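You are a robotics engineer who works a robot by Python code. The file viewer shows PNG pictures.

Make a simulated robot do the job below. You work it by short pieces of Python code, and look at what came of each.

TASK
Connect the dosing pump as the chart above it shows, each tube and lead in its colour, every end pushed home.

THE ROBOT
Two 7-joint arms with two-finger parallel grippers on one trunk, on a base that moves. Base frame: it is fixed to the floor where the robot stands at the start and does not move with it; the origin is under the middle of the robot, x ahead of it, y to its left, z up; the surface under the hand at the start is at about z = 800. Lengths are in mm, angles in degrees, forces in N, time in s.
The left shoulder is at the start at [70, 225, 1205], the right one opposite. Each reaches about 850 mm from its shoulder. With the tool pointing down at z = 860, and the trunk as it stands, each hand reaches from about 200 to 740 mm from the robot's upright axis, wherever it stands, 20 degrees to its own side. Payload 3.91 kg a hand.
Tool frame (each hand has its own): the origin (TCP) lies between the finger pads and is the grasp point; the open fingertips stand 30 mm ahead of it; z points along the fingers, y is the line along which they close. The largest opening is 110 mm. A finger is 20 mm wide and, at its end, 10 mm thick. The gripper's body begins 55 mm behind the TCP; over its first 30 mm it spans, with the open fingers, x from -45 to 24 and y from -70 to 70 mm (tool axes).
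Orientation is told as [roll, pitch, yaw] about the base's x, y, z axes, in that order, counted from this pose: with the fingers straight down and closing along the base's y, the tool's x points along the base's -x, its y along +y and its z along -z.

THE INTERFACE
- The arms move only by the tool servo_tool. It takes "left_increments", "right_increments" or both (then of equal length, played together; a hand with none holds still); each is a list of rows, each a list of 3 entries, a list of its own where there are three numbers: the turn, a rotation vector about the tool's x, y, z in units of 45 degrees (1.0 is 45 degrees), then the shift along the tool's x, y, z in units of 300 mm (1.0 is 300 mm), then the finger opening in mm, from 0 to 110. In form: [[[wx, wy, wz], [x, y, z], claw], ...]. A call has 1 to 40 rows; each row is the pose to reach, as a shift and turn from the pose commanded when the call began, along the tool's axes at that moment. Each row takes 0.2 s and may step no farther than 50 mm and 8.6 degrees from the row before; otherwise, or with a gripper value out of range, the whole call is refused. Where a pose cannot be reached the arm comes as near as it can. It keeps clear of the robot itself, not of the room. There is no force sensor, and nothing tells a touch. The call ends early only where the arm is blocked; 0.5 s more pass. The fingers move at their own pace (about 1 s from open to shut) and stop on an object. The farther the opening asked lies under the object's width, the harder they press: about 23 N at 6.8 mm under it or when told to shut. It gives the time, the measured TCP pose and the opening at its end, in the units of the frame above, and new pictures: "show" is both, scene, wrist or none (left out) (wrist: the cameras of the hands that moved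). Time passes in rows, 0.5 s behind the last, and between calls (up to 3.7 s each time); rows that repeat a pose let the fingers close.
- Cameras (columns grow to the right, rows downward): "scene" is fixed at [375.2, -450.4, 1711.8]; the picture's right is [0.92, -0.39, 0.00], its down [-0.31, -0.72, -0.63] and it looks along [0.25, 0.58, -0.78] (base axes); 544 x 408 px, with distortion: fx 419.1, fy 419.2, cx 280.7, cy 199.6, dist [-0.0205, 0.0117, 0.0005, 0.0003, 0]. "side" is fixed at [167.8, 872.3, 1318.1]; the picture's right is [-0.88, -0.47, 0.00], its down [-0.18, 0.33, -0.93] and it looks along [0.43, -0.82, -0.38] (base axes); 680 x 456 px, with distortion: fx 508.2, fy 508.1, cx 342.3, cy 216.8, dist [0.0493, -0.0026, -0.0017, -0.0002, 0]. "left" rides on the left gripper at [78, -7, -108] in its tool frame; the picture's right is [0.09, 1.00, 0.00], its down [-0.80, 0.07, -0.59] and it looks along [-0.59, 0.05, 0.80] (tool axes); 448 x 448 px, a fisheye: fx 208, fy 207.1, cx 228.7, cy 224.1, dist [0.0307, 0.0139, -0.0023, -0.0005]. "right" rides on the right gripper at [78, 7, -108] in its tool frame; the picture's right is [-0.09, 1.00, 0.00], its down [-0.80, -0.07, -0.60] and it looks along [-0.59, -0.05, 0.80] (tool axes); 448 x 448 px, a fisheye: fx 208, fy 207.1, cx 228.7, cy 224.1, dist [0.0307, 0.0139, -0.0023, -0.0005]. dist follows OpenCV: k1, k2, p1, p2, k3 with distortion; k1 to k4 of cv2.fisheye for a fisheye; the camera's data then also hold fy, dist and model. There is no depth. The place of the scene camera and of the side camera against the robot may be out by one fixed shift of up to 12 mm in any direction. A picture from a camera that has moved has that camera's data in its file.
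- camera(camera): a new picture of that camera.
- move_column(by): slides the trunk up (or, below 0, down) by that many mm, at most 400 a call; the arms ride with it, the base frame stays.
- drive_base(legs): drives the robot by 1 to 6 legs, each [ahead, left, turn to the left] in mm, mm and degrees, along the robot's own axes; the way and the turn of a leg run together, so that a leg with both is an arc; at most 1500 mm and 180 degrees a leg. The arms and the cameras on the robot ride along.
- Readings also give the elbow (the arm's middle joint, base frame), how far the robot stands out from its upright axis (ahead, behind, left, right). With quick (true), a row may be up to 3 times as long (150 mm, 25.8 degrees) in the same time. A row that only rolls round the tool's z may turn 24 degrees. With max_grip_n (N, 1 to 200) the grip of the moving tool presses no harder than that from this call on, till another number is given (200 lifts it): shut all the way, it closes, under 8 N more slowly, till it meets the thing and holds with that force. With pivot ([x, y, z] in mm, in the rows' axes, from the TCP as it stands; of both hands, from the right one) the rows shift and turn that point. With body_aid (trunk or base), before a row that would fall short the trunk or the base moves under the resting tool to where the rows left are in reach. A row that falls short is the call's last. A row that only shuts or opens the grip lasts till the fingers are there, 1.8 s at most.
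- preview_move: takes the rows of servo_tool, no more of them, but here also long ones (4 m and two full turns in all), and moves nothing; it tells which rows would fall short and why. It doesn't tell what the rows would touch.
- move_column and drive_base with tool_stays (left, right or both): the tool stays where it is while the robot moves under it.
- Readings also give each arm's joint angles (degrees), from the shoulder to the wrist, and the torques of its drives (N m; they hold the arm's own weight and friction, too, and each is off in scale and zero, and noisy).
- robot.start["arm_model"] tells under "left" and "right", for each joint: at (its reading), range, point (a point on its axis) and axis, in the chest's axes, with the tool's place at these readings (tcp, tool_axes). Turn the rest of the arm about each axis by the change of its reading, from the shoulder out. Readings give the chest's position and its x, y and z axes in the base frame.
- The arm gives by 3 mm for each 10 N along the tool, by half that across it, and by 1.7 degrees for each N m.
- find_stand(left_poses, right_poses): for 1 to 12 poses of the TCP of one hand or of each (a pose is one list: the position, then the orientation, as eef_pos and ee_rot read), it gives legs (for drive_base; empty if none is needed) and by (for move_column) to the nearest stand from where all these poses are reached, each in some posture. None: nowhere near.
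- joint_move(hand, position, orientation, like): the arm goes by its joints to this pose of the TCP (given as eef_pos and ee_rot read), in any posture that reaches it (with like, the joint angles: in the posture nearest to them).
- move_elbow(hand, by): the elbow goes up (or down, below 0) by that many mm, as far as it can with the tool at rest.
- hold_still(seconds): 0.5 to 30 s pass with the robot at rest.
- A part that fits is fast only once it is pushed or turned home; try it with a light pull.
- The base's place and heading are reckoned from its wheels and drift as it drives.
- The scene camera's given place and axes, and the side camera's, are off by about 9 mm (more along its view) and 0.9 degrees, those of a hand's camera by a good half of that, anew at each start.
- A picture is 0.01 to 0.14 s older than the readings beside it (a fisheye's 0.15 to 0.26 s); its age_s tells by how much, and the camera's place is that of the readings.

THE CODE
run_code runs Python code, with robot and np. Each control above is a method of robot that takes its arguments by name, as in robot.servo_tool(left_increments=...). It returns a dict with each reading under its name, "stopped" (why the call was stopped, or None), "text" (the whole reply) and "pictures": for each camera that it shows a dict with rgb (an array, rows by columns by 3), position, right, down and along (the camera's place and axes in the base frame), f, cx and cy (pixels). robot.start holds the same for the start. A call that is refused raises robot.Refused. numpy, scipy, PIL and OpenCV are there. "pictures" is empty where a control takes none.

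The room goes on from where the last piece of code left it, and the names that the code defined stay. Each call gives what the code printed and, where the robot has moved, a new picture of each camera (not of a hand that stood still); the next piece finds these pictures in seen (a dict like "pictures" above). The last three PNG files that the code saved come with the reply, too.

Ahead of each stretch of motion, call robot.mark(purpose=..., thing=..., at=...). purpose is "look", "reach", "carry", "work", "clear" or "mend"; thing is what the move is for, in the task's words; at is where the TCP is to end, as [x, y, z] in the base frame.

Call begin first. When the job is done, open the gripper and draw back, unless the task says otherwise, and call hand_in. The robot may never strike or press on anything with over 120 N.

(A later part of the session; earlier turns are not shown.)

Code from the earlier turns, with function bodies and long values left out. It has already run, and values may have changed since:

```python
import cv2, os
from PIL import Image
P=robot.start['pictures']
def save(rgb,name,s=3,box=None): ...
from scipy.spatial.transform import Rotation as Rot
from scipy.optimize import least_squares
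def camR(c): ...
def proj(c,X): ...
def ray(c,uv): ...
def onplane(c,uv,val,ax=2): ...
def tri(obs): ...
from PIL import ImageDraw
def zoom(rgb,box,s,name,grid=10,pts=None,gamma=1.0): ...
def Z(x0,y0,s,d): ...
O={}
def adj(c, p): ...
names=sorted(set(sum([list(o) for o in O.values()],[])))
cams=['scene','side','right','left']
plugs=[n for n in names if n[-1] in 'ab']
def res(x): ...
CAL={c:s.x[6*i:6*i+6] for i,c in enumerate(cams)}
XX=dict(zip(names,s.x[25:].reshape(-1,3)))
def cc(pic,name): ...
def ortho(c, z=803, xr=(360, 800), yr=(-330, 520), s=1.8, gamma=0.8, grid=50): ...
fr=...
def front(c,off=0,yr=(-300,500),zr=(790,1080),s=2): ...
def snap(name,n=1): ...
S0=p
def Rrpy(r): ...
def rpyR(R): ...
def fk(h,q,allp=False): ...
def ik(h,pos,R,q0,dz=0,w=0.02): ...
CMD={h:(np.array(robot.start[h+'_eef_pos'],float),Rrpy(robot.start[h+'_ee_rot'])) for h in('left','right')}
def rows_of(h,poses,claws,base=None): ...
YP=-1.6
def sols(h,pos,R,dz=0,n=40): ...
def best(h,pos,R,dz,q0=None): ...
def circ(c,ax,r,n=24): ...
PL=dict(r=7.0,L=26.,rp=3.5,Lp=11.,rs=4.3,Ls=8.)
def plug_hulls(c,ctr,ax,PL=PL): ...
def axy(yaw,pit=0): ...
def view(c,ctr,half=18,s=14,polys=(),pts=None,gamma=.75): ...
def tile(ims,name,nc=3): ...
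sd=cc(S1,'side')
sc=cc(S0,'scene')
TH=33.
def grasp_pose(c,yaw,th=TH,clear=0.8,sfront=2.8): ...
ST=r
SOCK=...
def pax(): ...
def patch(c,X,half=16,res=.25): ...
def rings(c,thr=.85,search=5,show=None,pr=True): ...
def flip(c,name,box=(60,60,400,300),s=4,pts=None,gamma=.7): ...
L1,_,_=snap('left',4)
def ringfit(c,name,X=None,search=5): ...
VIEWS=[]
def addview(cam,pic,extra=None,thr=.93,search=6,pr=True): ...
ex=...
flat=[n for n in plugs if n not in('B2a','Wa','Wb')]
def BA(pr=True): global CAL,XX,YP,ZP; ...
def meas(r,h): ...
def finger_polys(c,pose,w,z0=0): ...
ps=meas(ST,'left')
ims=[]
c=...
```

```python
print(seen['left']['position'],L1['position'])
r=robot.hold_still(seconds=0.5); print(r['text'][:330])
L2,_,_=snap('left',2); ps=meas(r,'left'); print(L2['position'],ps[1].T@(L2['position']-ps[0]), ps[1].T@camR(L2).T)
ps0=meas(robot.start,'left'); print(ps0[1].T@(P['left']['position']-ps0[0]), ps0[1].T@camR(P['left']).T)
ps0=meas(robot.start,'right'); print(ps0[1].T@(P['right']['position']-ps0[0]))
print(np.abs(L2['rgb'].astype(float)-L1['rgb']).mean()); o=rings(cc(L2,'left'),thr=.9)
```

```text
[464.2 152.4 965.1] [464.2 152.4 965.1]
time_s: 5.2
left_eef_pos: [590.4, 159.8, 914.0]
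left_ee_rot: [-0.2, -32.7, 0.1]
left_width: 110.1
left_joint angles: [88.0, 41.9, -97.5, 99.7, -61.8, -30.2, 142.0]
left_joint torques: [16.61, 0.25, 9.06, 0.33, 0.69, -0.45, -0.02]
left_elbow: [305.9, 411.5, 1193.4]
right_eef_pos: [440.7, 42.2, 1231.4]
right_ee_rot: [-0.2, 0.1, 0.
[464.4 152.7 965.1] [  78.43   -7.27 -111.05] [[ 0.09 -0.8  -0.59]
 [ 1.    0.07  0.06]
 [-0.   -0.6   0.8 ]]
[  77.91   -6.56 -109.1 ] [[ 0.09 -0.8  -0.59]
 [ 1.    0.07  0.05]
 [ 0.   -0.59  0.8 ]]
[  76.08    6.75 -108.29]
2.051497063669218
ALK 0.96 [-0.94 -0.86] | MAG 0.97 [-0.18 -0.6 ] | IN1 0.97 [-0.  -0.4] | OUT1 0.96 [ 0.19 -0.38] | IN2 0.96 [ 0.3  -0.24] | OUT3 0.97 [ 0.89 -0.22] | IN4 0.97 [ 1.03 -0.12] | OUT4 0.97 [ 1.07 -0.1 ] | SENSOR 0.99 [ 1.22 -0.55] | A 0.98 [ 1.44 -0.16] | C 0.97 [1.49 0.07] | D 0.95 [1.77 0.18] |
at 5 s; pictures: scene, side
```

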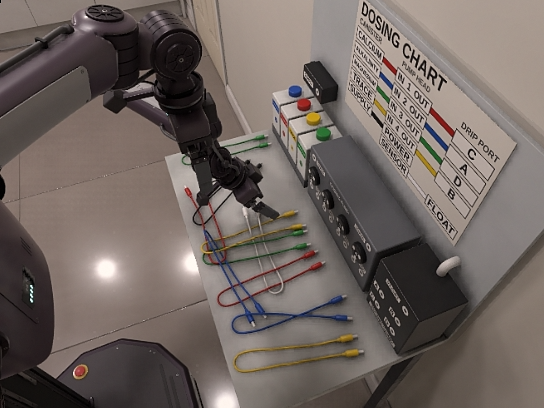

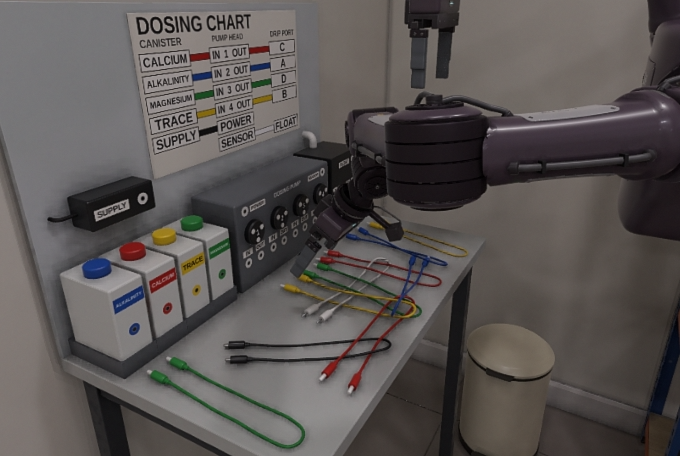

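```python
def nomcam(h):
    sg=-1 if h=='left' else 1
    ps0=meas(robot.start,h); c=dict(P[h]); R=camR(c)@ps0[1]
    c['right'],c['down'],c['along']=R; c['position']=np.array([78.,7*sg,-108]); return c   # camera in tool frame
I3=(np.zeros(3),np.eye(3)); ims=[]
for h in('left','right'):
    c=nomcam(h); c['rgb']=P[h]['rgb']
    for sg in (-1,1): ims.append(view(c,np.array([0,sg*57,0.]),half=42,s=9,polys=finger_polys(c,I3,110.1),gamma=.55))
tile(ims,'a.png',2)
```

```text
at 5 s; pictures: a.png
```

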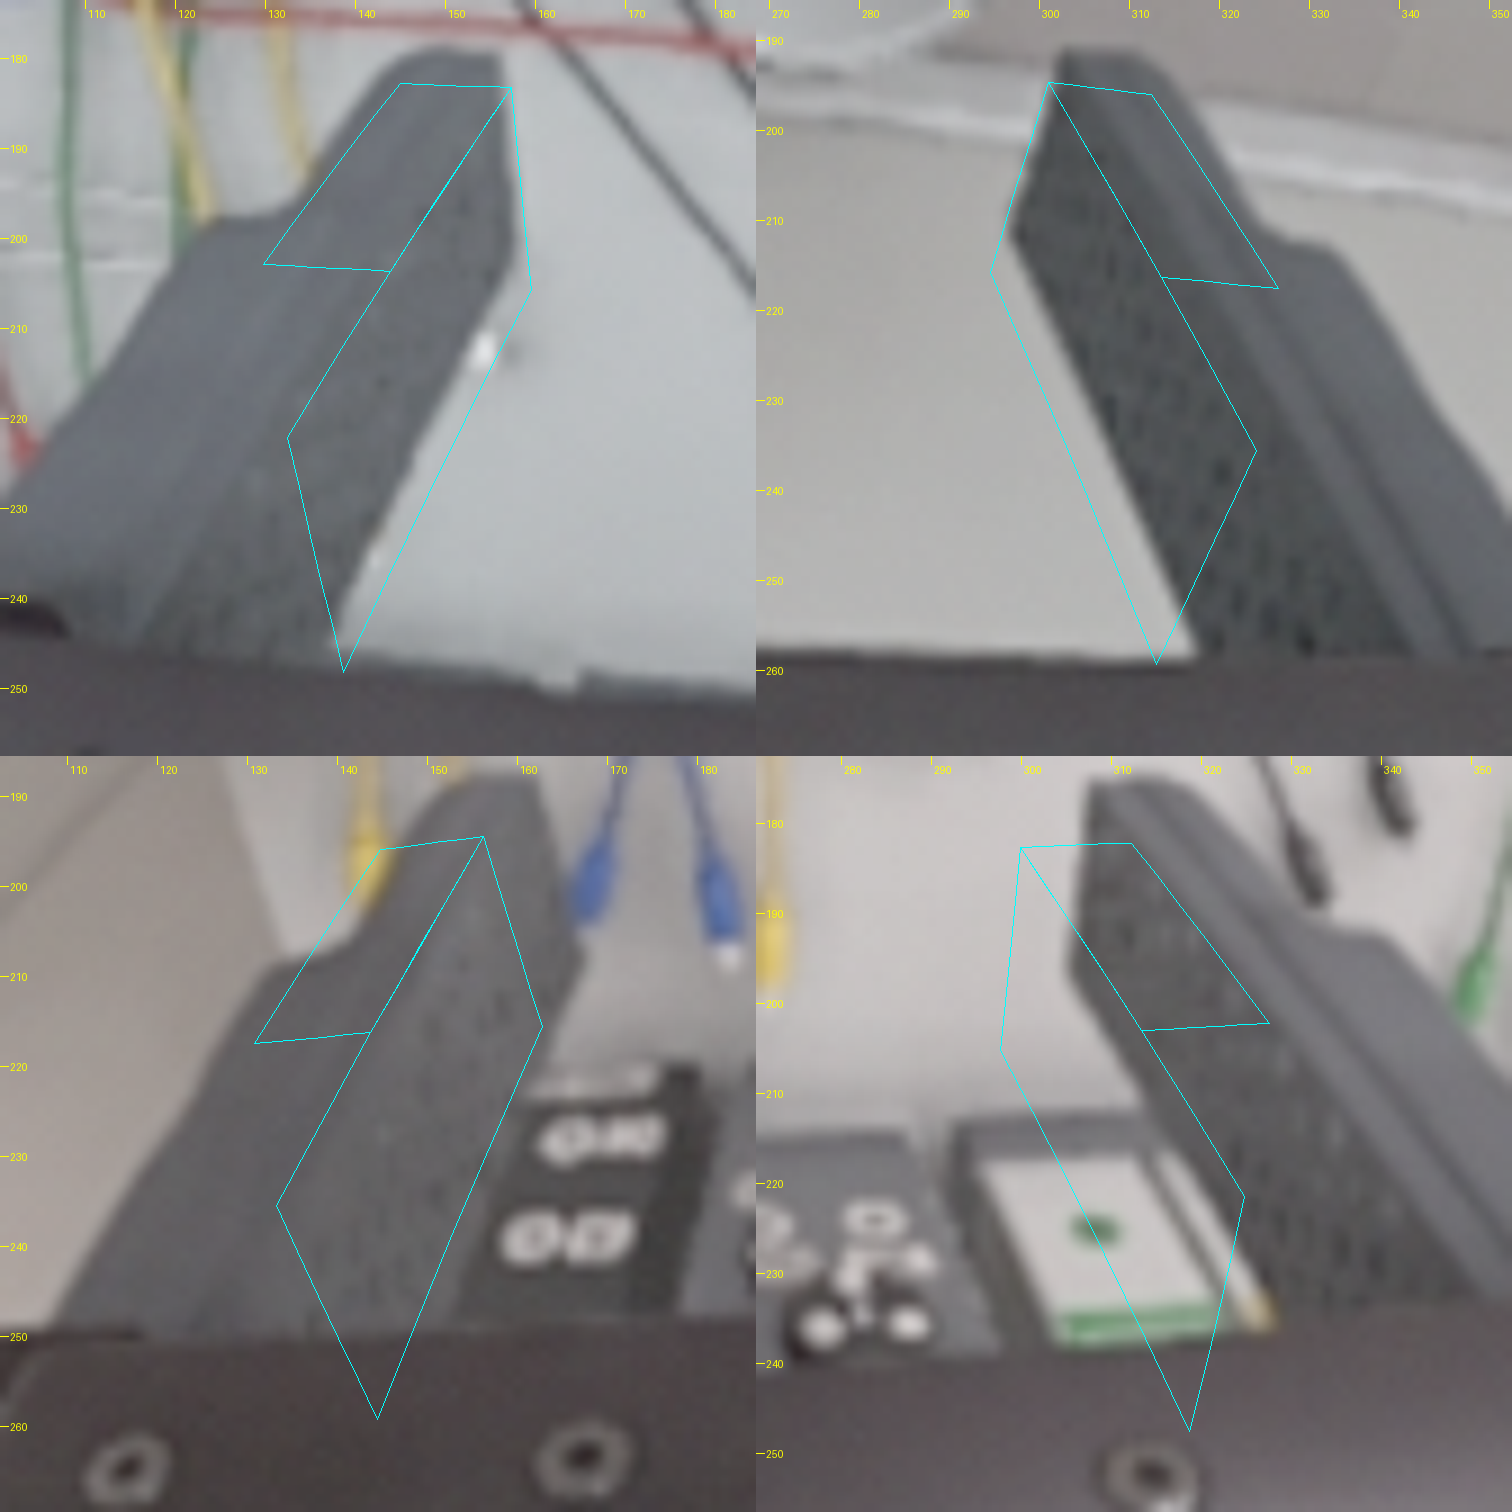

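```python
FO={'left':[],'right':[]}   # (tool point, pixel, is_line)
def zz(x0,y0,s,p): return np.array([x0+p[0]/s-.5,y0+p[1]/s-.5])
for h,sg,o,pts in (('left',-1,(101,174),((501,53),(518,255),(330,645))),('left',1,(269,186),((303,47),(253,235),(440,655))),('right',-1,(103,186),((535,17),(587,206),(457,534))),('right',1,(271,173),((333,23),(311,219),(524,554)))):
    FO[h]+=[(np.array([10,sg*55.05,30]),zz(*o,9,pts[0]),0),(np.array([-10,sg*55.05,30]),zz(*o,9,pts[1]),0),(np.array([-10,sg*55.05,0]),zz(*o,9,pts[2]),1)]
NOM={h:nomcam(h) for h in('left','right')}
def fres(h,p):
    c=adj(NOM[h],p); r=[]
    for X,uv,ln in FO[h]:
        if not ln: r+=list((proj(c,X)[0]-uv)/0.35)
        else:
            v=ray(c,uv)[0]; n=np.cross(v,[0,0,1.]); n/=np.linalg.norm(n); r.append((X-c['position'])@n/0.25)
    return np.array(r)
for h in FO:
    s=least_squares(lambda p:np.r_[fres(h,p),p[:3]/.5,p[3:]/4],np.zeros(6)); print(h,s.x,s.fun[:-6])
def from_tcp(h,pose,pic):
    c=dict(pic); p,R=pose; c['position']=p+R@NOM[h]['position']; c['right'],c['down'],c['along']=camR(NOM[h])@R.T; return c
VIEWS[2]['pose']=meas(robot.start,'right'); VIEWS[3]['pose']=meas(robot.start,'left')
VIEWS.pop(); ex2={k_:v+np.mean([rings(cc(L2,'left'),pr=False)[n][0]-rings(cc(L1,'left'),pr=False)[n][0] for n in('IN1',)],0) for k_,v in ex.items()}
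addview('left',L2,ex2,pr=False); VIEWS[-1]['pose']=meas(r,'left')
def BA(pr=True,H=1,sd=(0.12,0.5),keep=True):
    global XX,CAL,YP,ZP
    hv=[i for i,v in enumerate(VIEWS) if v['cam'] in('left','right')]; nv=len(hv); N=len(names)
    fi=[names.index(n) for n in fr]; fl=[names.index(n) for n in flat]
    rowsz=[[names.index(n) for n in g] for g in (['IN1','OUT1','IN2','OUT2','IN3','OUT3','IN4','OUT4'],['ALK','CAL','TRA','MAG'],['A','B'],['C','D'],['POWER','SENSOR'])]
    pre=[([names.index(n) for n in v['obs']],np.array([o[0] for o in v['obs'].values()]),np.array([o[1] for o in v['obs'].values()])) for v in VIEWS]
    pics=[from_tcp(v['cam'],v['pose'],v['pic']) if (H==2 and i in hv) else v['pic'] for i,v in enumerate(VIEWS)]
    def res(x):
        r=[]; X=x[27:27+3*N].reshape(-1,3); pv=x[27+3*N:].reshape(-1,6)
        for i,c in enumerate(cams):
            p=x[6*i:6*i+6]; sg=(0.55,8) if i<2 else (0.4,3.5); r+=[p[:3]/sg[0],p[3:]/sg[1]]
            if i>=2: r.append(fres(c,p))
        for i,v in enumerate(VIEWS):
            j=cams.index(v['cam']); p=x[6*j:6*j+6]
            if i in hv: d=pv[hv.index(i)]; p=p+d; r+=[d[:3]/sd[0],d[3:]/sd[1]]
            idx,uv,sg=pre[i]
            if len(idx): r.append(((proj(adj(pics[i],p),X[idx])-uv)/sg[:,None]).ravel())
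        r.append((X[fl,2]-x[24])/0.4); r.append([(x[24]-806)/3])
        r.append((X[fi,0]-x[25]-x[26]*X[fi,1])/0.25)
        for g in rowsz: r.append((X[g,2]-X[g,2].mean())/0.15)
        return np.concatenate(r)
    x0=np.r_[np.concatenate([CAL[c] for c in cams]),806,727.6,.028,np.array([XX[n] for n in names]).ravel(),np.zeros(6*nv)]
    s=least_squares(res,x0,x_scale='jac',max_nfev=15)
    CA={c:s.x[6*i:6*i+6] for i,c in enumerate(cams)}
    if keep:
        CAL=CA; XX=dict(zip(names,s.x[27:27+3*N].reshape(-1,3))); ZP=s.x[24]; YP=-np.degrees(np.arctan(s.x[26]))
        for k_,i in enumerate(hv): VIEWS[i]['d']=s.x[27+3*N:].reshape(-1,6)[k_]
    if pr:
        print('H',H,'cost',s.cost,'plug z',s.x[24],'plane',s.x[25:27],'IN1',s.x[27:27+3*N].reshape(-1,3)[names.index('IN1')]); 
        for c in cams: print('  ',c,CA[c])
        print(s.x[27+3*N:].reshape(-1,6)[-6:])
BA(H=1,keep=False); BA(H=2,keep=False); BA(H=1,sd=(.25,2),keep=False); BA(H=2,sd=(.25,2),keep=False)
```

```text
left [-0.17  0.3   0.29 -1.23  2.22  3.51] [-0.24 -0.82  1.05  1.23 -0.3   1.37 -1.33 -1.47  0.95 -0.48]
right [ 0.37  0.39  0.48 -6.83  6.64  3.44] [-0.56 -1.66  0.8   1.53  0.49  0.34 -2.34  0.51  1.43 -1.8 ]
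H 1 cost 71.42613755833052 plug z 807.2453963815059 plane [733.75   0.03] IN1 [739.26 177.09 857.  ]
   scene [-0.86 -0.06 -0.22  7.32 -1.6   6.75]
   side [-0.78  0.43  0.04 -4.32 -9.15  7.71]
   right [ 0.28  0.49  0.41 -7.12  6.45  3.28]
   left [-0.48  0.19  0.23 -0.91  1.39  3.57]
[[-0.02  0.03 -0.07 -0.04  0.13 -0.33]
 [-0.13  0.04 -0.08 -0.04  0.27  0.24]
 [ 0.1  -0.05  0.03  0.1  -0.44 -0.18]]
H 2 cost 72.14343370121915 plug z 804.3142517221136 plane [736.46   0.03] IN1 [742.16 176.55 854.27]
   scene [-0.9  -0.   -0.16  8.57 -1.08  3.55]
   side [-0.81  0.47  0.05 -6.32 -8.42  5.32]
   right [ 0.04  0.38  0.44 -6.78  5.78  3.42]
   left [-0.59  0.27  0.21 -1.14  1.13  3.41]
[[-0.07  0.   -0.05 -0.06  0.19  0.01]
 [-0.13  0.02 -0.02  0.1   0.26  0.13]
 [ 0.06 -0.   -0.04  0.01 -0.29 -0.43]]
H 1 cost 67.17908094634971 plug z 806.1247108757433 plane [733.2    0.03] IN1 [738.73 176.86 855.84]
   scene [-0.88 -0.07 -0.19  6.97 -0.84  5.12]
   side [-0.78  0.47  0.01 -4.3  -8.34  6.61]
   right [ 0.36  0.39  0.44 -6.83  6.64  3.39]
   left [-0.33  0.16  0.27 -0.82  1.81  3.51]
[[ 0.04  0.07 -0.12 -0.31  0.47 -1.44]
 [-0.12 -0.   -0.08  0.68  0.57  0.72]
 [ 0.03 -0.05  0.    0.02 -1.75 -0.76]]
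H 2 cost 68.03875519848081 plug z 804.5514902495678 plane [734.23   0.03] IN1 [739.93 176.44 854.33]
   scene [-0.89 -0.03 -0.14  7.24 -0.31  4.35]
   side [-0.79  0.52  0.03 -5.52 -7.72  6.05]
   right [ 0.29  0.36  0.45 -6.75  6.45  3.42]
   left [-0.39  0.22  0.25 -0.99  1.66  3.46]
[[-0.03  0.04 -0.08 -0.43  0.96 -0.18]
 [-0.12 -0.05 -0.03  1.03  0.76  0.53]
 [-0.05  0.06 -0.08 -0.11 -1.09 -2.28]]
at 5 s; pictures: none, as the robot has not moved
```

```python
BA(H=2,sd=(.2,1.0),pr=False)
from scipy.spatial.transform import Slerp
CLAW={'left':110.,'right':110.}
def plan(h,wps,v=160.,w=28.,claw=None,blend=30.,nmin=2,cf=(0,.7)):
    # wps: list of (pos,R or None); smooth path, eased at both ends
    pts=[CMD[h][0]]+[np.array(a[0],float) for a in wps]; Rs=[CMD[h][1]]
    for a in wps: Rs.append(Rs[-1] if a[1] is None else a[1])
    ang=[np.degrees(Rot.from_matrix(Rs[i].T@Rs[i+1]).magnitude()) for i in range(len(wps))]
    seg=np.array([max(np.linalg.norm(pts[i+1]-pts[i]),ang[i]*v/w,1e-3) for i in range(len(wps))]); S=np.r_[0,np.cumsum(seg)]
    sl=Slerp(S,Rot.from_matrix(np.array(Rs))); pts=np.array(pts)
    lin=lambda s: np.array([np.interp(s,S,pts[:,k]) for k in range(3)])
    def at(s):
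        for i in range(1,len(S)-1):
            b=min(blend,seg[i-1]*.5,seg[i]*.5)
            if abs(s-S[i])<b:
                t=(s-S[i]+b)/(2*b); return (1-t)**2*lin(S[i]-b)+2*t*(1-t)*pts[i]+t*t*lin(S[i]+b)
        return lin(s)
    n=int(max(nmin,np.ceil(S[-1]/v/0.2*1.35))); n=min(n,40)
    tt=np.linspace(0,1,201); vel=np.minimum(1,np.minimum(tt,1-tt)/.25); vel=np.sin(vel*np.pi/2)**1.3; cs=np.cumsum(vel); cs=(cs-cs[0])/(cs[-1]-cs[0])
    ss=np.interp(np.arange(1,n+1)/n,tt,cs)*S[-1]; ss=np.clip(ss,0,S[-1])
    poses=[(at(s),sl(s).as_matrix()) for s in ss]
    c1=CLAW[h] if claw is None else claw
    return poses,[c1]*n
LOG=[]
def play(pl,show='none',check=True,**kw):
    global ST
    n=max(len(a[0]) for a in pl.values()); args={}
    for h,(po,cl) in pl.items():
        po=list(po)+[po[-1]]*(n-len(po)); cl=list(cl)+[cl[-1]]*(n-len(cl)); pl[h]=(po,cl); args[h+'_increments']=rows_of(h,po,cl)
    if check:
        pv=robot.preview_move(**args)
        if 'would fall short' in pv['text']: print('PREVIEW',pv['text']); raise RuntimeError('not reachable')
    r=robot.servo_tool(show=show,**args,**kw); ST=r
    for h,(po,cl) in pl.items():
        CMD[h]=po[-1]; CLAW[h]=cl[-1]; p,R=meas(r,h)
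        print(h,'t',r['time_s'],'at',p,'err',p-po[-1][0],'rot err',np.degrees(Rot.from_matrix(R@po[-1][1].T).as_rotvec()),'w',r[h+'_width'],'q',np.round(r[h+'_joint angles']).astype(int).tolist())
    if r['stopped'] or 'short' in r['text']: print('STOPPED',r['stopped'],r['text'])
    LOG.append((dict(CMD),r['text']))
    return r
def go(h,wps,**k):
    kw={a:k.pop(a) for a in('max_grip_n','check') if a in k}; hold=k.pop('hold',0)
    po,cl=plan(h,wps,**k); return play({h:(po+[po[-1]]*hold,cl+[cl[-1]]*hold)},**kw)
ZT=ZP-6; print(ZT,XX['Y1a'])
gp,gR=grasp_pose(XX['Y1a'],0.)
r=go('left',[(gp+[-4,0,20],gR)],claw=24,v=70,hold=1)
Lp,_,_=snap('left',3); c=adj(from_tcp('left',meas(ST,'left'),Lp),CAL['left'])
ps=meas(ST,'left'); print(ps[1].T@(Lp['position']-ps[0]))
o=rings(c,thr=.9)
view(c,ps[0]+ps[1]@[0,0,15],half=55,s=12,polys=finger_polys(c,ps,ST['left_width'])+plug_hulls(c,XX['Y1a'],axy(0)),gamma=.6).save('a.png')
```

```text
798.3338360667005 [666.64 148.4  804.41]
left t 7.2 at [646.4 148.2 849.9] err [-0.71 -0.2   0.16] rot err [-0.08 -0.1   0.15] w 23.4 q [81, 32, -101, 81, -49, -29, 131]
[  78.48   -7.15 -109.28]
ALK 0.96 [-2.24  1.04] | CAL 0.96 [-1.85  1.07] | OUT3 0.97 [1.99 1.26] | IN4 0.97 [2.44 1.34] | OUT4 0.97 [2.88 1.32] | SENSOR 0.98 [2.71 0.3 ] |
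at 7 s; pictures: scene, left, side, a.png
```

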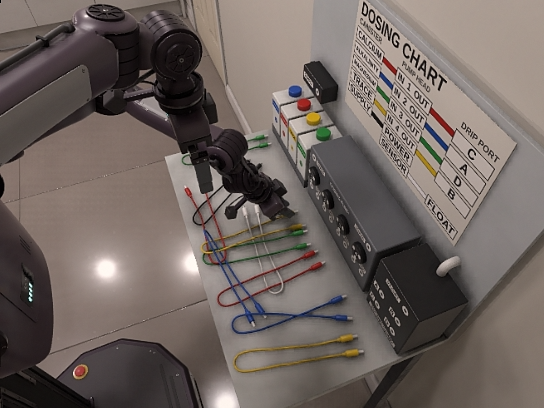

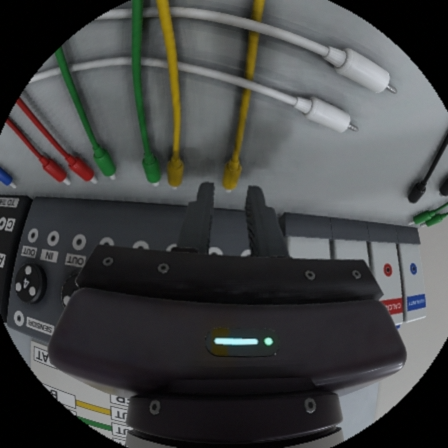

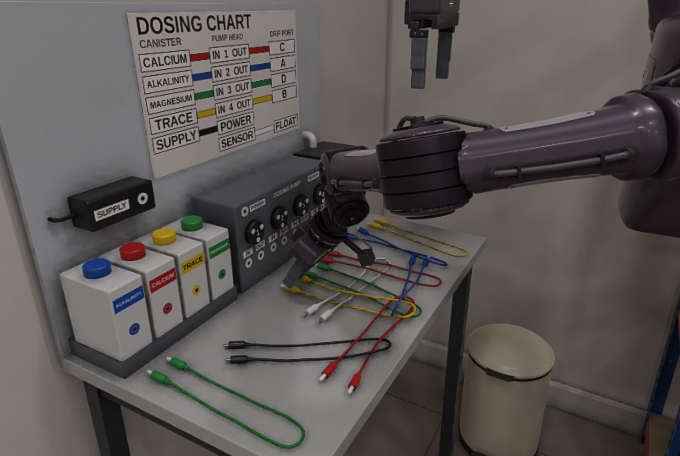

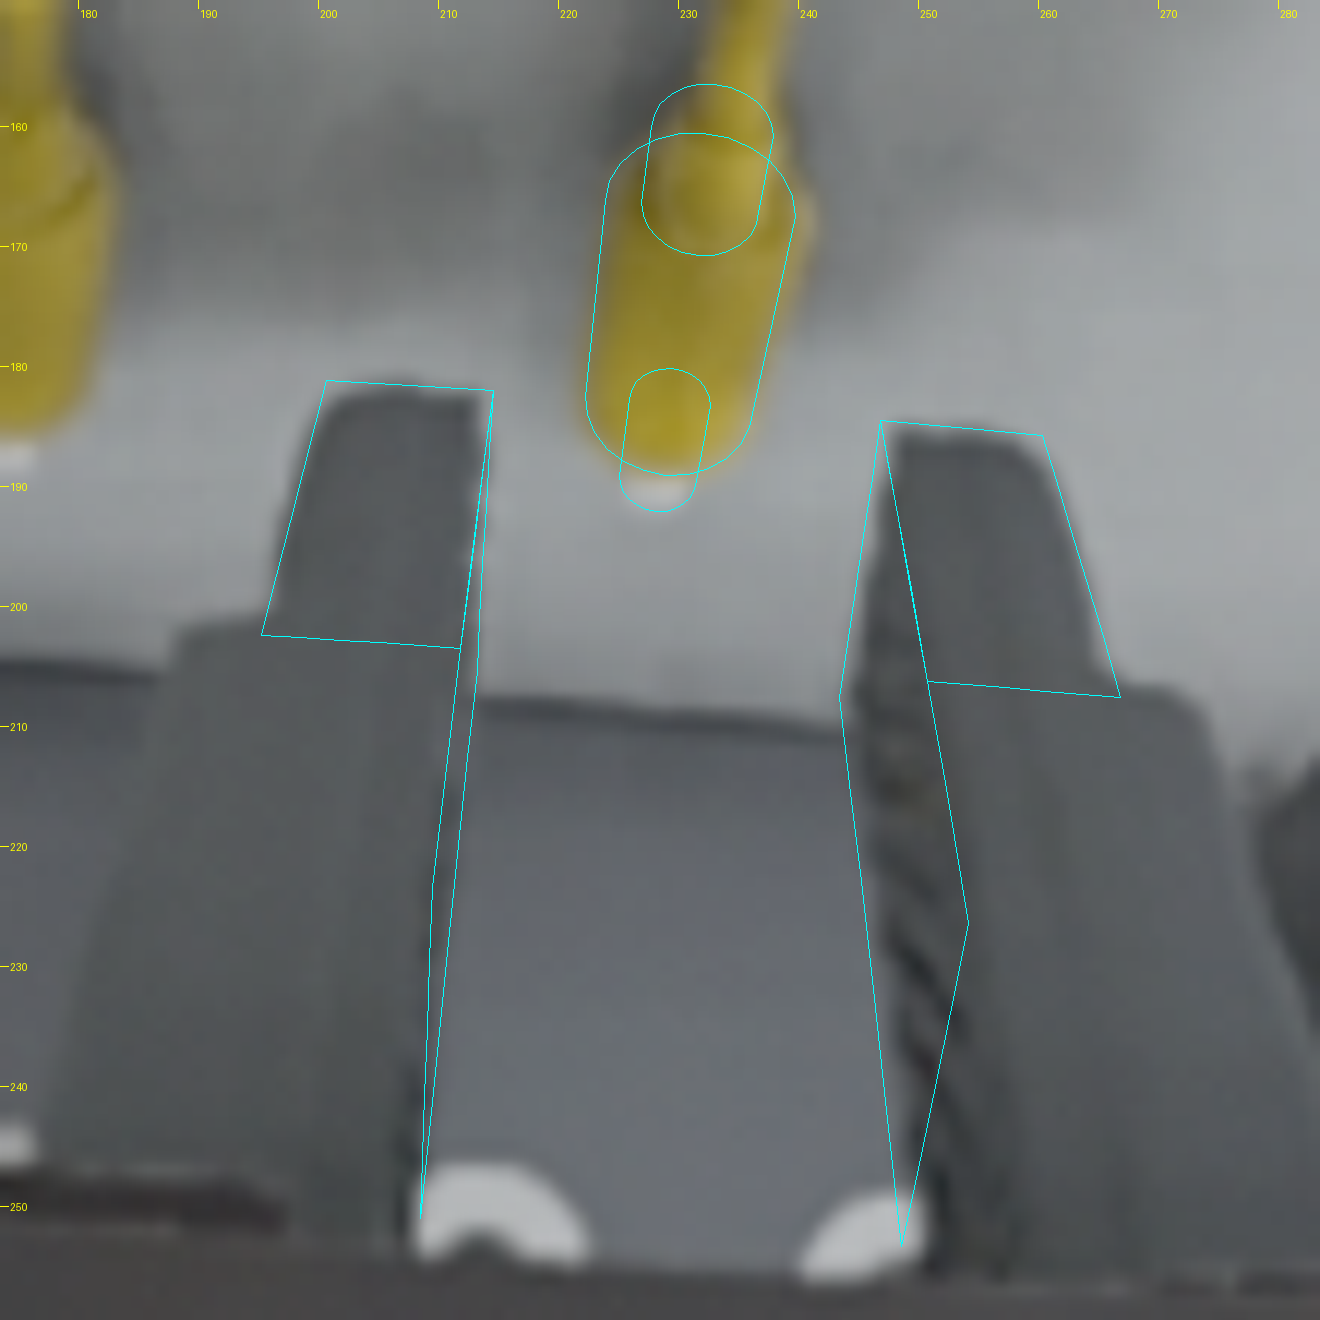

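```python
from scipy.special import erfc
def sdist(H,G):
    H=H.astype(float); E=np.roll(H,-1,0)-H; N=np.stack([E[:,1],-E[:,0]],1); N/=np.maximum(np.linalg.norm(N,axis=1),1e-9)[:,None]
    if ((H.mean(0)-H[0])@N[0])>0: N=-N
    return (G@N.T-(H*N).sum(1)).max(1)
def feat(rgb,col):
    a=rgb.astype(float); R_,G_,B_=a[...,0],a[...,1],a[...,2]; S=a.sum(-1)+25
    if col=='Y': return (np.minimum(R_,G_)-B_)/S
    if col=='R': return (R_-np.maximum(G_,B_))/S
    if col=='G': return (G_-np.maximum(R_,B_))/S
    if col=='B': return (B_-np.maximum(R_,G_))/S
    if col=='K': return -np.clip(S,230,1e3)/500
    if col=='W': return S/500
def fitplug(cs,col,ctr,yaw,pit=0.,free=(1,1,0,1,0),sig=(4,4,1,10,4),occl=None,margin=3.5):
    ctr=np.array(ctr,float); x=np.zeros(5); fi=np.where(free)[0]; sig=np.array(sig,float)
    for it in range(3):
        D=[]; c0=ctr+x[:3]; a0=axy(yaw+x[3],pit+x[4])
        for ic,c in enumerate(cs):
            H=plug_hulls(c,c0,a0); A=np.vstack(H); lo=np.floor(A.min(0)-6).astype(int); hi=np.ceil(A.max(0)+6).astype(int)
            lo=np.maximum(lo,0); hi=np.minimum(hi,[c['rgb'].shape[1]-1,c['rgb'].shape[0]-1])
            U,V=np.meshgrid(np.arange(lo[0],hi[0]),np.arange(lo[1],hi[1])); G=np.c_[U.ravel(),V.ravel()].astype(float)
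            sb=sdist(H[0],G); m=sb<margin
            tail=cv2.convexHull(proj(c,np.r_[circ(c0-a0*17,a0,3.5),circ(c0-a0*45,a0,7)]).astype(np.float32))[:,0]
            m&=~((sdist(tail,G)<1)&(sb>-1.5))
            if occl is not None and occl[ic]:
                for Ho in occl[ic]: m&=sdist(Ho,G)>1.0
            G=G[m]; f=feat(c['rgb'],col)[G[:,1].astype(int),G[:,0].astype(int)]
            D.append((c,G,f))
        def res(z):
            y=x.copy(); y[fi]=z; r=[]
            for c,G,f in D:
                H=plug_hulls(c,ctr+y[:3],axy(yaw+y[3],pit+y[4])); mk=.5*erfc(np.minimum(sdist(H[0],G),sdist(H[2],G))/1.3)
                A=np.c_[mk,np.ones(len(mk))]; k_=np.linalg.lstsq(A,f,rcond=None)[0]; r.append((f-A@k_)/max(k_[0],.02)/0.25)
            return np.concatenate(r+[z/sig[fi]])
        s=least_squares(res,x[fi],diff_step=None,loss='soft_l1'); x[fi]=s.x
    return ctr+x[:3],yaw+x[3],pit+x[4],float(np.sqrt(np.mean(s.fun**2)))
YAW=dict(Y1a=0,Y1b=-5,G2a=-4,G2b=-4,R1a=3,R1b=4,B1a=1,B1b=-24,Y2a=-8,Y2b=-11,G1a=0,G1b=0,Ka=32,Kb=31,Wa=83,Wb=80,R2a=98,R2b=87,B2a=-85,B2b=-78)
c=adj(from_tcp('left',ps,Lp),CAL['left']); ex3={}; ims=[]
for n in('Y1a','Y1b','G2a','G2b','R1a','R1b','Kb'):
    X,yw,pt,e=fitplug([c],n[0],XX[n],YAW[n]); print(n,X-XX[n],round(yw,1),round(e,2)); ex3[n]=proj(c,X)[0]
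    ims.append(view(c,X,half=24,s=8,polys=plug_hulls(c,X,axy(yw))))
tile(ims,'a.png',4)
c2=adj(from_tcp('left',VIEWS[-1]['pose'],L2),CAL['left'])
for n in ex2:
    if n[0]!='W':
        X,yw,pt,e=fitplug([c2],n[0],XX[n],YAW[n]); VIEWS[-1]['obs'][n]=(proj(c2,X)[0],.3)
addview('left',Lp,ex3,pr=False); VIEWS[-1]['pose']=ps
for n in ex3: VIEWS[-1]['obs'][n]=(ex3[n],.3)
FO['left']+=[(np.array([10,-11.7,30]),zz(174,150,12,(481,394)),0),(np.array([10,11.7,30]),zz(174,150,12,(897,430)),0),(np.array([-10,11.7,30]),zz(174,150,12,(852,700)),0),(np.array([-10,11.7,0]),zz(174,150,12,(918,1200)),1)]
FB=np.array([0.7,0.4])
def fres(h,p,fb=None):
    fb=FB if fb is None else fb
    c=adj(NOM[h],p); r=[]
    for X,uv,ln in FO[h]:
        X=X+np.array([-np.sign(X[0])*fb[1],np.sign(X[1])*fb[0],-fb[1]])
        if not ln: r+=list((proj(c,X)[0]-uv)/0.35)
        else:
            v=ray(c,uv)[0]; n=np.cross(v,[0,0,1.]); n/=np.linalg.norm(n); r.append((X-c['position'])@n/0.25)
    return np.array(r)
s=least_squares(lambda p:np.r_[fres('left',p[:6],p[12:]),fres('right',p[6:12],p[12:]),p[:3]/.4,p[3:6]/3.5,p[6:9]/.4,p[9:12]/3.5,(p[12:]-.5)/.5],np.zeros(14)); print(s.x,s.fun); FB=s.x[12:]
BA(H=1,keep=False,sd=(.15,.8)); BA(H=2,keep=False,sd=(.15,.8))
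```

```text
Y1a [0. 0. 0.] 0.0 0.42
Y1b [0. 0. 0.] -5.0 0.81
G2a [0. 0. 0.] -4.0 0.74
G2b [0. 0. 0.] -4.0 0.55
R1a [0. 0. 0.] 3.0 0.56
R1b [0. 0. 0.] 4.0 0.74
Kb [0. 0. 0.] 31.0 2.43
[-0.26  0.38  0.23 -1.52  2.43  0.53  0.15  0.29  0.48 -6.67  6.63  0.35  1.02  0.23] [-0.    0.57  0.94 -0.04 -0.82  1.29  0.5  -0.96  0.19  0.36 -0.05  0.71 -0.75 -0.19  0.27 -1.17 -0.22 -0.22 -0.17  0.54  0.29 -0.21  0.36 -0.89  0.77  0.15
 -1.45 -0.64  0.94  0.57 -0.43  0.69  0.15  0.37  0.74  1.19 -1.91  1.89  0.1   1.03 -0.54]
H 1 cost 74.8342541512465 plug z 807.4205315510537 plane [732.41   0.03] IN1 [737.94 176.55 858.  ]
   scene [-0.98 -0.02 -0.21  5.13 -3.41  1.98]
   side [ -0.8    0.34   0.1   -0.39 -10.46   4.13]
   right [ 0.34  0.41  0.4  -7.    7.19  0.25]
   left [-0.42  0.19  0.22 -0.99  1.98  0.64]
[[ 0.05  0.02 -0.12 -0.19 -0.   -0.56]
 [-0.03  0.04 -0.08  0.1   0.06  0.32]
 [ 0.03 -0.12  0.06  0.09 -0.67  0.97]
 [-0.01  0.01 -0.01  0.02  0.3  -0.8 ]]
H 2 cost 72.39335586315126 plug z 805.6159813123611 plane [734.09   0.03] IN1 [739.75 176.27 856.33]
   scene [-1.01  0.02 -0.17  5.78 -3.22  0.41]
   side [-0.82  0.36  0.11 -1.68 -9.92  2.93]
   right [ 0.16  0.35  0.42 -6.82  6.68  0.36]
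   left [-0.51  0.24  0.22 -1.14  1.74  0.52]
[[-0.01 -0.   -0.1  -0.17  0.14  0.07]
 [-0.04  0.03 -0.05  0.3   0.11  0.18]
 [-0.05 -0.01 -0.04  0.04 -0.04 -0.06]
 [ 0.02 -0.06  0.07 -0.1  -0.12 -0.33]]
at 7 s; pictures: a.png
```

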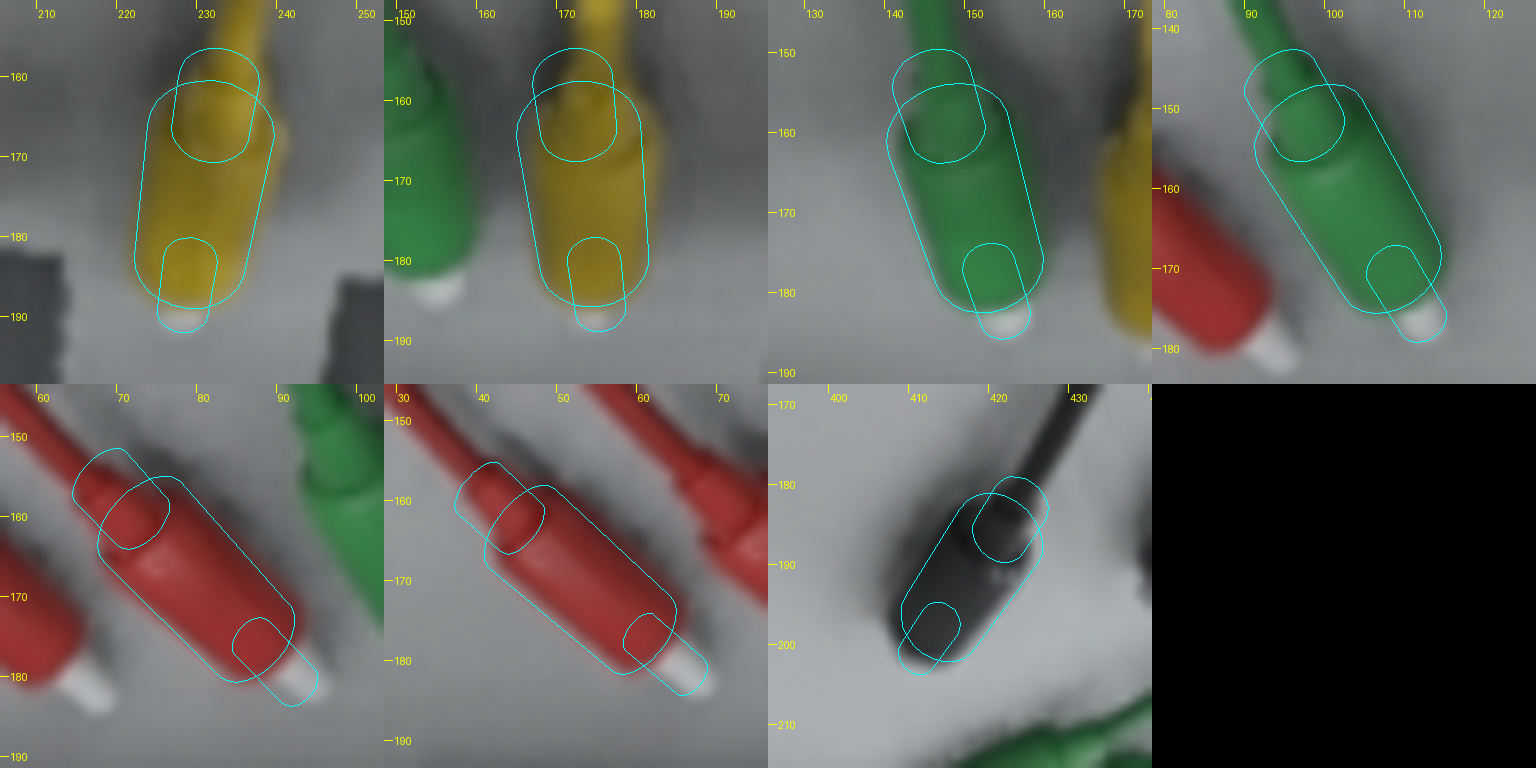

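```python
PL.update(rs=3.4)
def hull(uv): return uv[cv2.convexHull(uv.astype(np.float32),returnPoints=False)[:,0]]
def plug_hulls(c,ctr,ax,PL=PL):
    H=[]
    for s0,s1,r in ((-PL['L']/2,PL['L']/2,PL['r']),(PL['L']/2,PL['L']/2+PL['Lp'],PL['rp']),(-PL['L']/2-PL['Ls'],-PL['L']/2,PL['rs'])):
        if r==PL['r']: A=np.r_[circ(ctr+ax*s0,ax,r-.8),circ(ctr+ax*(s0+1),ax,r),circ(ctr+ax*(s1-1),ax,r),circ(ctr+ax*s1,ax,r-.8)]
        else: A=np.r_[circ(ctr+ax*s0,ax,r),circ(ctr+ax*s1,ax,r)]
        H.append(hull(proj(c,A)))
    return H
def numjac(f,st):
    def J(z):
        return np.stack([(f(z+np.eye(len(z))[i]*st[i])-f(z-np.eye(len(z))[i]*st[i]))/(2*st[i]) for i in range(len(z))],1)
    return J
def fitplug(cs,col,ctr,yaw,pit=0.,free=(1,1,0,1,0),sig=(4,4,1,10,4),occl=None,margin=3.5):
    ctr=np.array(ctr,float); x=np.zeros(5); fi=np.where(free)[0]; sig=np.array(sig,float)
    for it in range(3):
        D=[]; c0=ctr+x[:3]; a0=axy(yaw+x[3],pit+x[4])
        for ic,c in enumerate(cs):
            H=plug_hulls(c,c0,a0); A=np.vstack(H); lo=np.floor(A.min(0)-6).astype(int); hi=np.ceil(A.max(0)+6).astype(int)
            lo=np.maximum(lo,0); hi=np.minimum(hi,[c['rgb'].shape[1]-1,c['rgb'].shape[0]-1])
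            U,V=np.meshgrid(np.arange(lo[0],hi[0]),np.arange(lo[1],hi[1])); G=np.c_[U.ravel(),V.ravel()].astype(float)
            sb=sdist(H[0],G); m=sb<margin
            tail=hull(proj(c,np.r_[circ(c0-a0*19,a0,3.),circ(c0-a0*45,a0,5)]))
            m&=~((sdist(tail,G)<1)&(sb>-1.5))
            if occl is not None and occl[ic]:
                for Ho in occl[ic]: m&=sdist(Ho,G)>1.0
            G=G[m]; f=feat(c['rgb'],col)[G[:,1].astype(int),G[:,0].astype(int)]
            D.append((c,G,f))
        def res(z):
            y=x.copy(); y[fi]=z; r=[]
            for c,G,f in D:
                H=plug_hulls(c,ctr+y[:3],axy(yaw+y[3],pit+y[4])); mk=.5*erfc(np.minimum(sdist(H[0],G),sdist(H[2],G))/1.6)
                A=np.c_[mk,np.ones(len(mk))]; k_=np.linalg.lstsq(A,f,rcond=None)[0]; r.append((f-A@k_)/max(k_[0],.02)/0.25)
            return np.concatenate(r+[z/sig[fi]])
        s=least_squares(res,x[fi],jac=numjac(res,np.array([.1,.1,.1,.4,.4])[fi]),loss='soft_l1',max_nfev=15); x[fi]=s.x
    return ctr+x[:3],yaw+x[3],pit+x[4],float(np.sqrt(np.mean(s.fun**2)))
ims=[]
for vi,v in enumerate(VIEWS):
    c=adj(from_tcp(v['cam'],v['pose'],v['pic']) if 'pose' in v else v['pic'],CAL[v['cam']]+v.get('d',0))
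    for n in list(v['obs']):
        if n in plugs and n[0] in 'YGR' or n in('B1a','B1b'):
            if vi in(2,3): continue
            X,yw,pt,e=fitplug([c],n[0],XX[n],YAW[n]); uv=proj(c,X)[0]
            d=uv-v['obs'][n][0]
            if e<.8 and np.abs(d).max()<2.5: v['obs'][n]=(uv,.25)
            if vi==5: print(n,d,round(yw,1),round(e,2)); ims.append(view(c,X,half=24,s=8,polys=plug_hulls(c,X,axy(yw))))
VIEWS[5]['obs'].pop('Kb')
tile(ims,'a.png',3)
BA(H=1,keep=False,sd=(.15,.8)); BA(H=2,keep=True,sd=(.15,.8)); print(XX['Y1a'],XX['TRA'])
```

```text
Y1a [0.19 0.14] -2.6 0.24
Y1b [0.94 0.28] -9.4 0.27
G2a [1.12 0.23] -5.6 0.25
G2b [1.06 0.53] -5.1 0.19
R1a [0.81 0.45] 10.5 0.26
R1b [ 1.2  -0.23] 4.2 0.32
H 1 cost 72.98558750527229 plug z 806.8109118480551 plane [733.53   0.03] IN1 [739.26 177.04 857.93]
   scene [-0.61 -0.01 -0.27  6.27  2.35  2.45]
   side [-0.47  0.34  0.47 -1.52 -3.6   2.32]
   right [ 0.24  0.44  0.42 -7.1   6.9   0.31]
   left [-0.45  0.27  0.22 -1.21  1.91  0.61]
[[ 0.04  0.02 -0.09 -0.19 -0.19 -0.34]
 [-0.08  0.03 -0.05  0.14  0.09  0.14]
 [ 0.06 -0.11  0.07  0.14 -0.13  0.97]
 [-0.04  0.04 -0.05 -0.09  0.05 -0.78]]
H 2 cost 71.6849128341441 plug z 804.9837861753343 plane [735.22   0.03] IN1 [741.07 176.76 856.24]
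   scene [-0.64  0.04 -0.24  6.78  2.63  0.9 ]
   side [-0.48  0.37  0.48 -2.83 -3.01  1.11]
   right [ 0.06  0.38  0.44 -6.92  6.39  0.42]
   left [-0.54  0.32  0.21 -1.37  1.68  0.49]
[[-0.02  0.   -0.07 -0.17 -0.05  0.31]
 [-0.09  0.02 -0.03  0.35  0.15 -0.  ]
 [-0.02  0.   -0.03  0.08  0.49 -0.07]
 [-0.   -0.03  0.03 -0.2  -0.37 -0.33]]
[665.13 148.21 804.76] [745.57 315.36 868.34]
at 7 s; pictures: a.png
```

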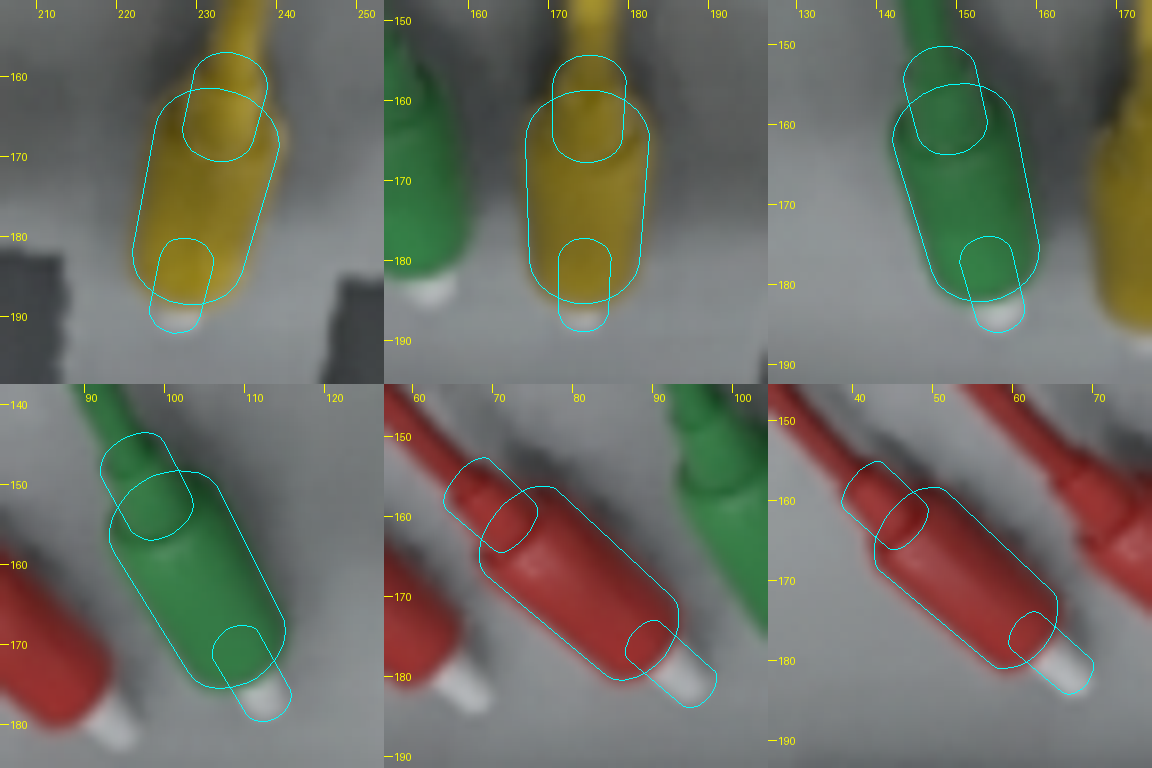

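```python
ZT=ZP-6
def grasp_pose(c,yaw,th=TH,clear=0.7,sfront=3.0):
    R=Rrpy([0,-th,yaw]); a=axy(yaw)
    s=PL['L']/2-sfront-20*np.cos(np.radians(th))
    corner=np.array([c[0],c[1],c[2]-6+clear])+a*s
    return corner-R@np.array([10,0,30.]),R
def hcam(h,n=3,r=None):
    pic,_,_=snap(h,n); ps=meas(r or ST,h); return adj(from_tcp(h,ps,pic),CAL[h]),ps,pic
def grip(h,w,**kw):
    return play({h:([CMD[h]],[w])},check=False,**kw)
PC=np.r_[XX['Y1a'][:2],ZP]; PY=-2.
gp,gR=grasp_pose(PC,PY)
r=go('left',[(gp,gR)],v=45); print(r['left_joint torques'])
c,ps,pic=hcam('left'); i1=view(c,ps[0]+ps[1]@[0,0,25],half=32,s=11,polys=finger_polys(c,ps,ST['left_width']+2)+plug_hulls(c,PC,axy(PY)),gamma=.6)
r=grip('left',0); print(r['left_joint torques'])
c,ps,pic=hcam('left'); i2=view(c,ps[0]+ps[1]@[0,0,25],half=32,s=11,polys=finger_polys(c,ps,ST['left_width']+2)+plug_hulls(c,PC,axy(PY)),gamma=.6)
tile([i1,i2],'a.png',2)
s_=cc(snap('side',2)[0],'side'); view(s_,PC,half=35,s=12,polys=finger_polys(s_,ps,ST['left_width']+20)[2:3]+plug_hulls(s_,PC,axy(PY))).save('b.png')
```

```text
left t 8.2 at [648.  149.9 830.3] err [-1.42  1.15  0.01] rot err [-0.08  0.2  -0.05] w 23.4 q [79, 32, -102, 79, -45, -27, 127]
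[17.74, 0.98, 8.21, 0.76, 0.94, -0.35, -0.07]
left t 9.0 at [648.4 149.4 831.4] err [-1.02  0.65  1.11] rot err [-0.16  0.11 -0.11] w 11.6 q [79, 32, -102, 78, -45, -27, 126]
[18.26, -0.11, 8.34, 0.81, 0.88, -0.32, 0.0]
at 10 s; pictures: scene, left, side, a.png, b.png
```

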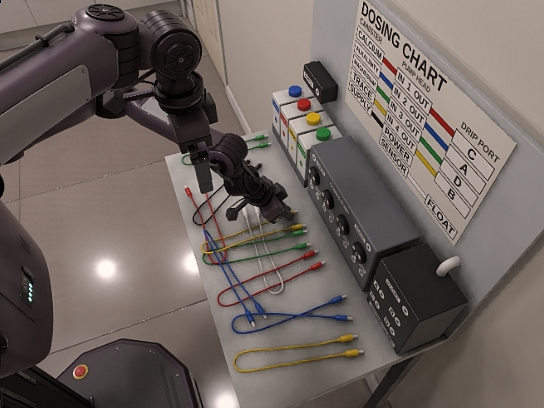

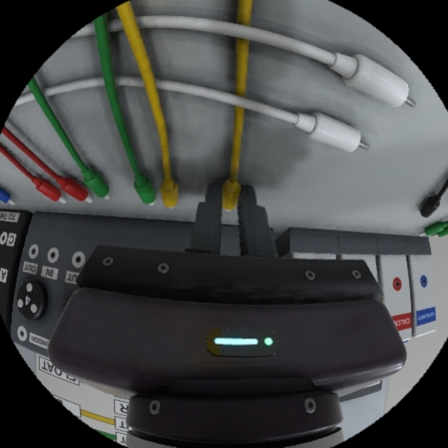

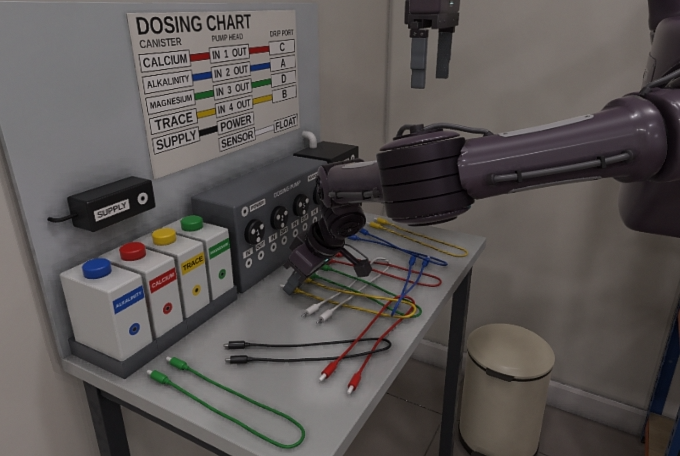

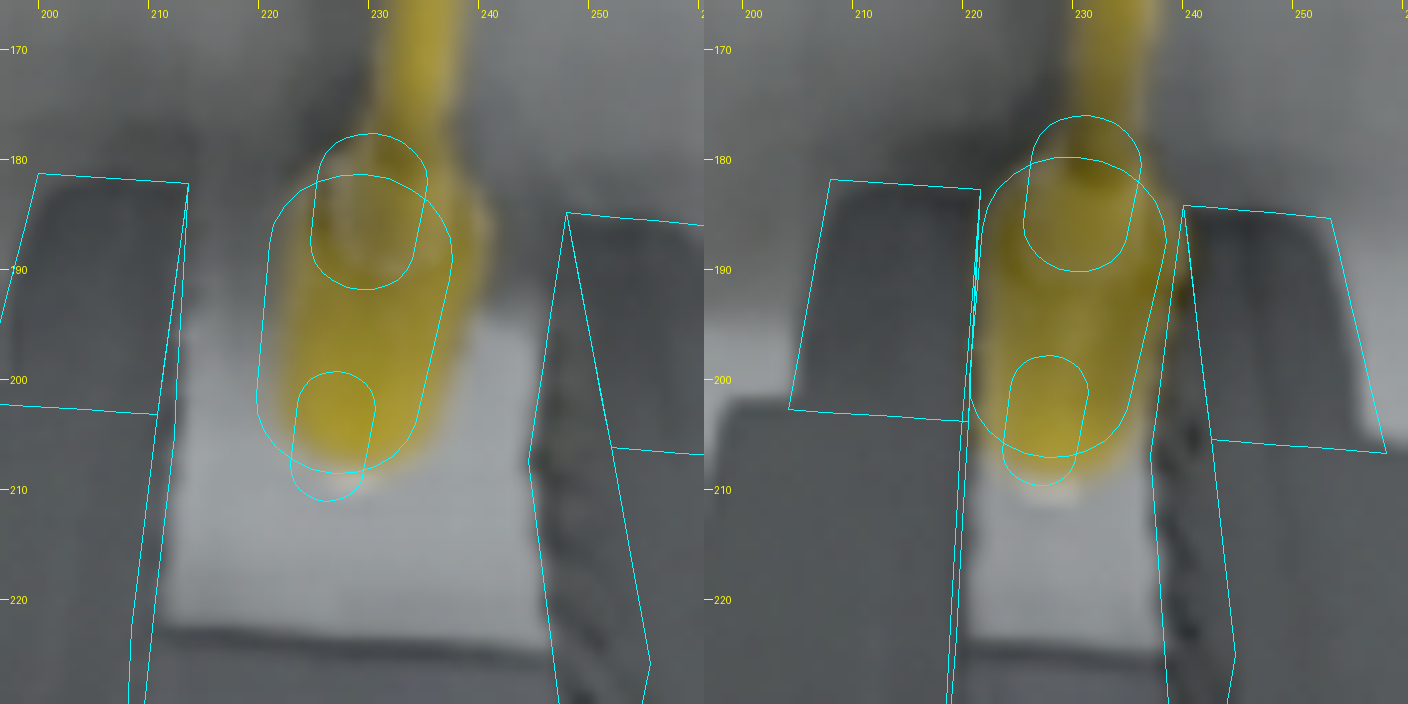

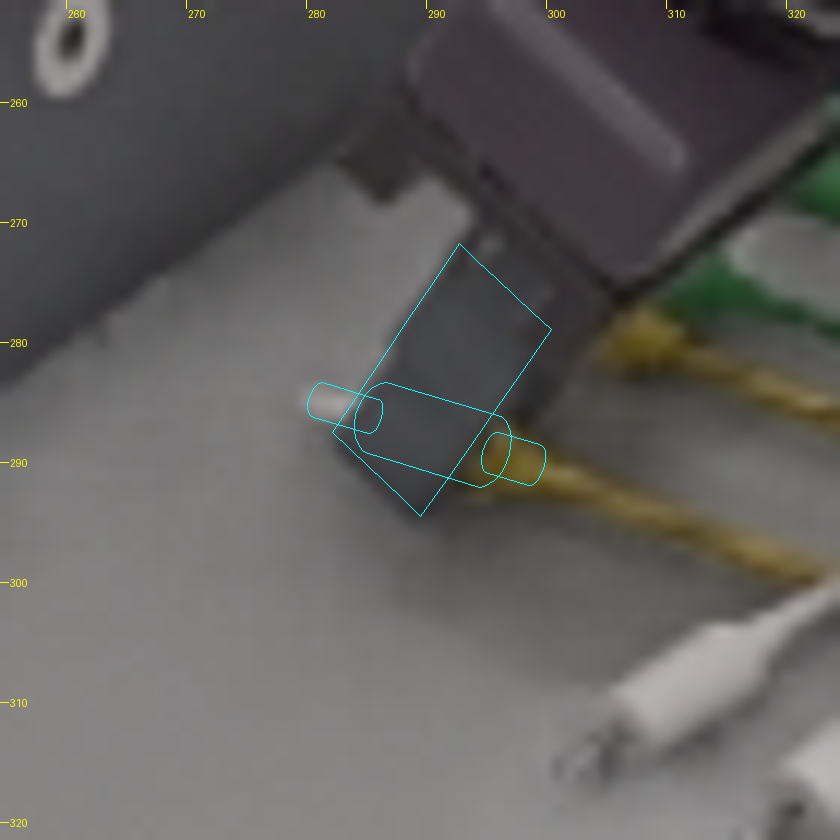

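```python
IH={}
def set_ih(h,PC,ps,th=None,pit=0):
    p,R=ps; c=R.T@(PC-p); c[1]=0
    a=R.T@axy(rpyR(R)[2],pit); a[1]=0; IH[h]=[c,a/np.linalg.norm(a)]
    print('in hand',c,np.degrees(np.arctan2(a[2],-a[0])))
set_ih('left',PC,meas(ST,'left'))
def ins_pose(h,S,d,off=(0,0)):
    # pose with the plug's pin tip d mm before the panel, on the socket's axis
    c,a=IH[h]; th=np.degrees(np.arctan2(a[2],-a[0])); R=Rrpy([0,-th,YP]); n,u,v=pax()
    tip=XX[S]-n*d+u*off[0]+v*off[1]
    return tip-R@(c+a*(PL['L']/2+PL['Lp'])),R
tp,tR=ins_pose('left','TRA',25); print(tp,rpyR(tR))
robot.mark(purpose='carry',thing='yellow tube to TRACE',at=[float(v) for v in ins_pose('left','TRA',-11)[0]])
p0=CMD['left'][0]
r=go('left',[(p0+[0,8,55],None),(tp+[-22,-10,3],tR),(tp,tR)],v=130,hold=1)
```

```text
in hand [ 0.27  0.   31.29] 32.8998408048835
[680.84 317.48 894.76] [ -0.   -32.9   -1.88]
left t 12.6 at [681.8 317.8 894.9] err [0.96 0.32 0.14] rot err [-0.   -0.1   0.08] w 11.6 q [87, 49, -101, 76, -46, -12, 112]
at 13 s; pictures: scene, left, side
```

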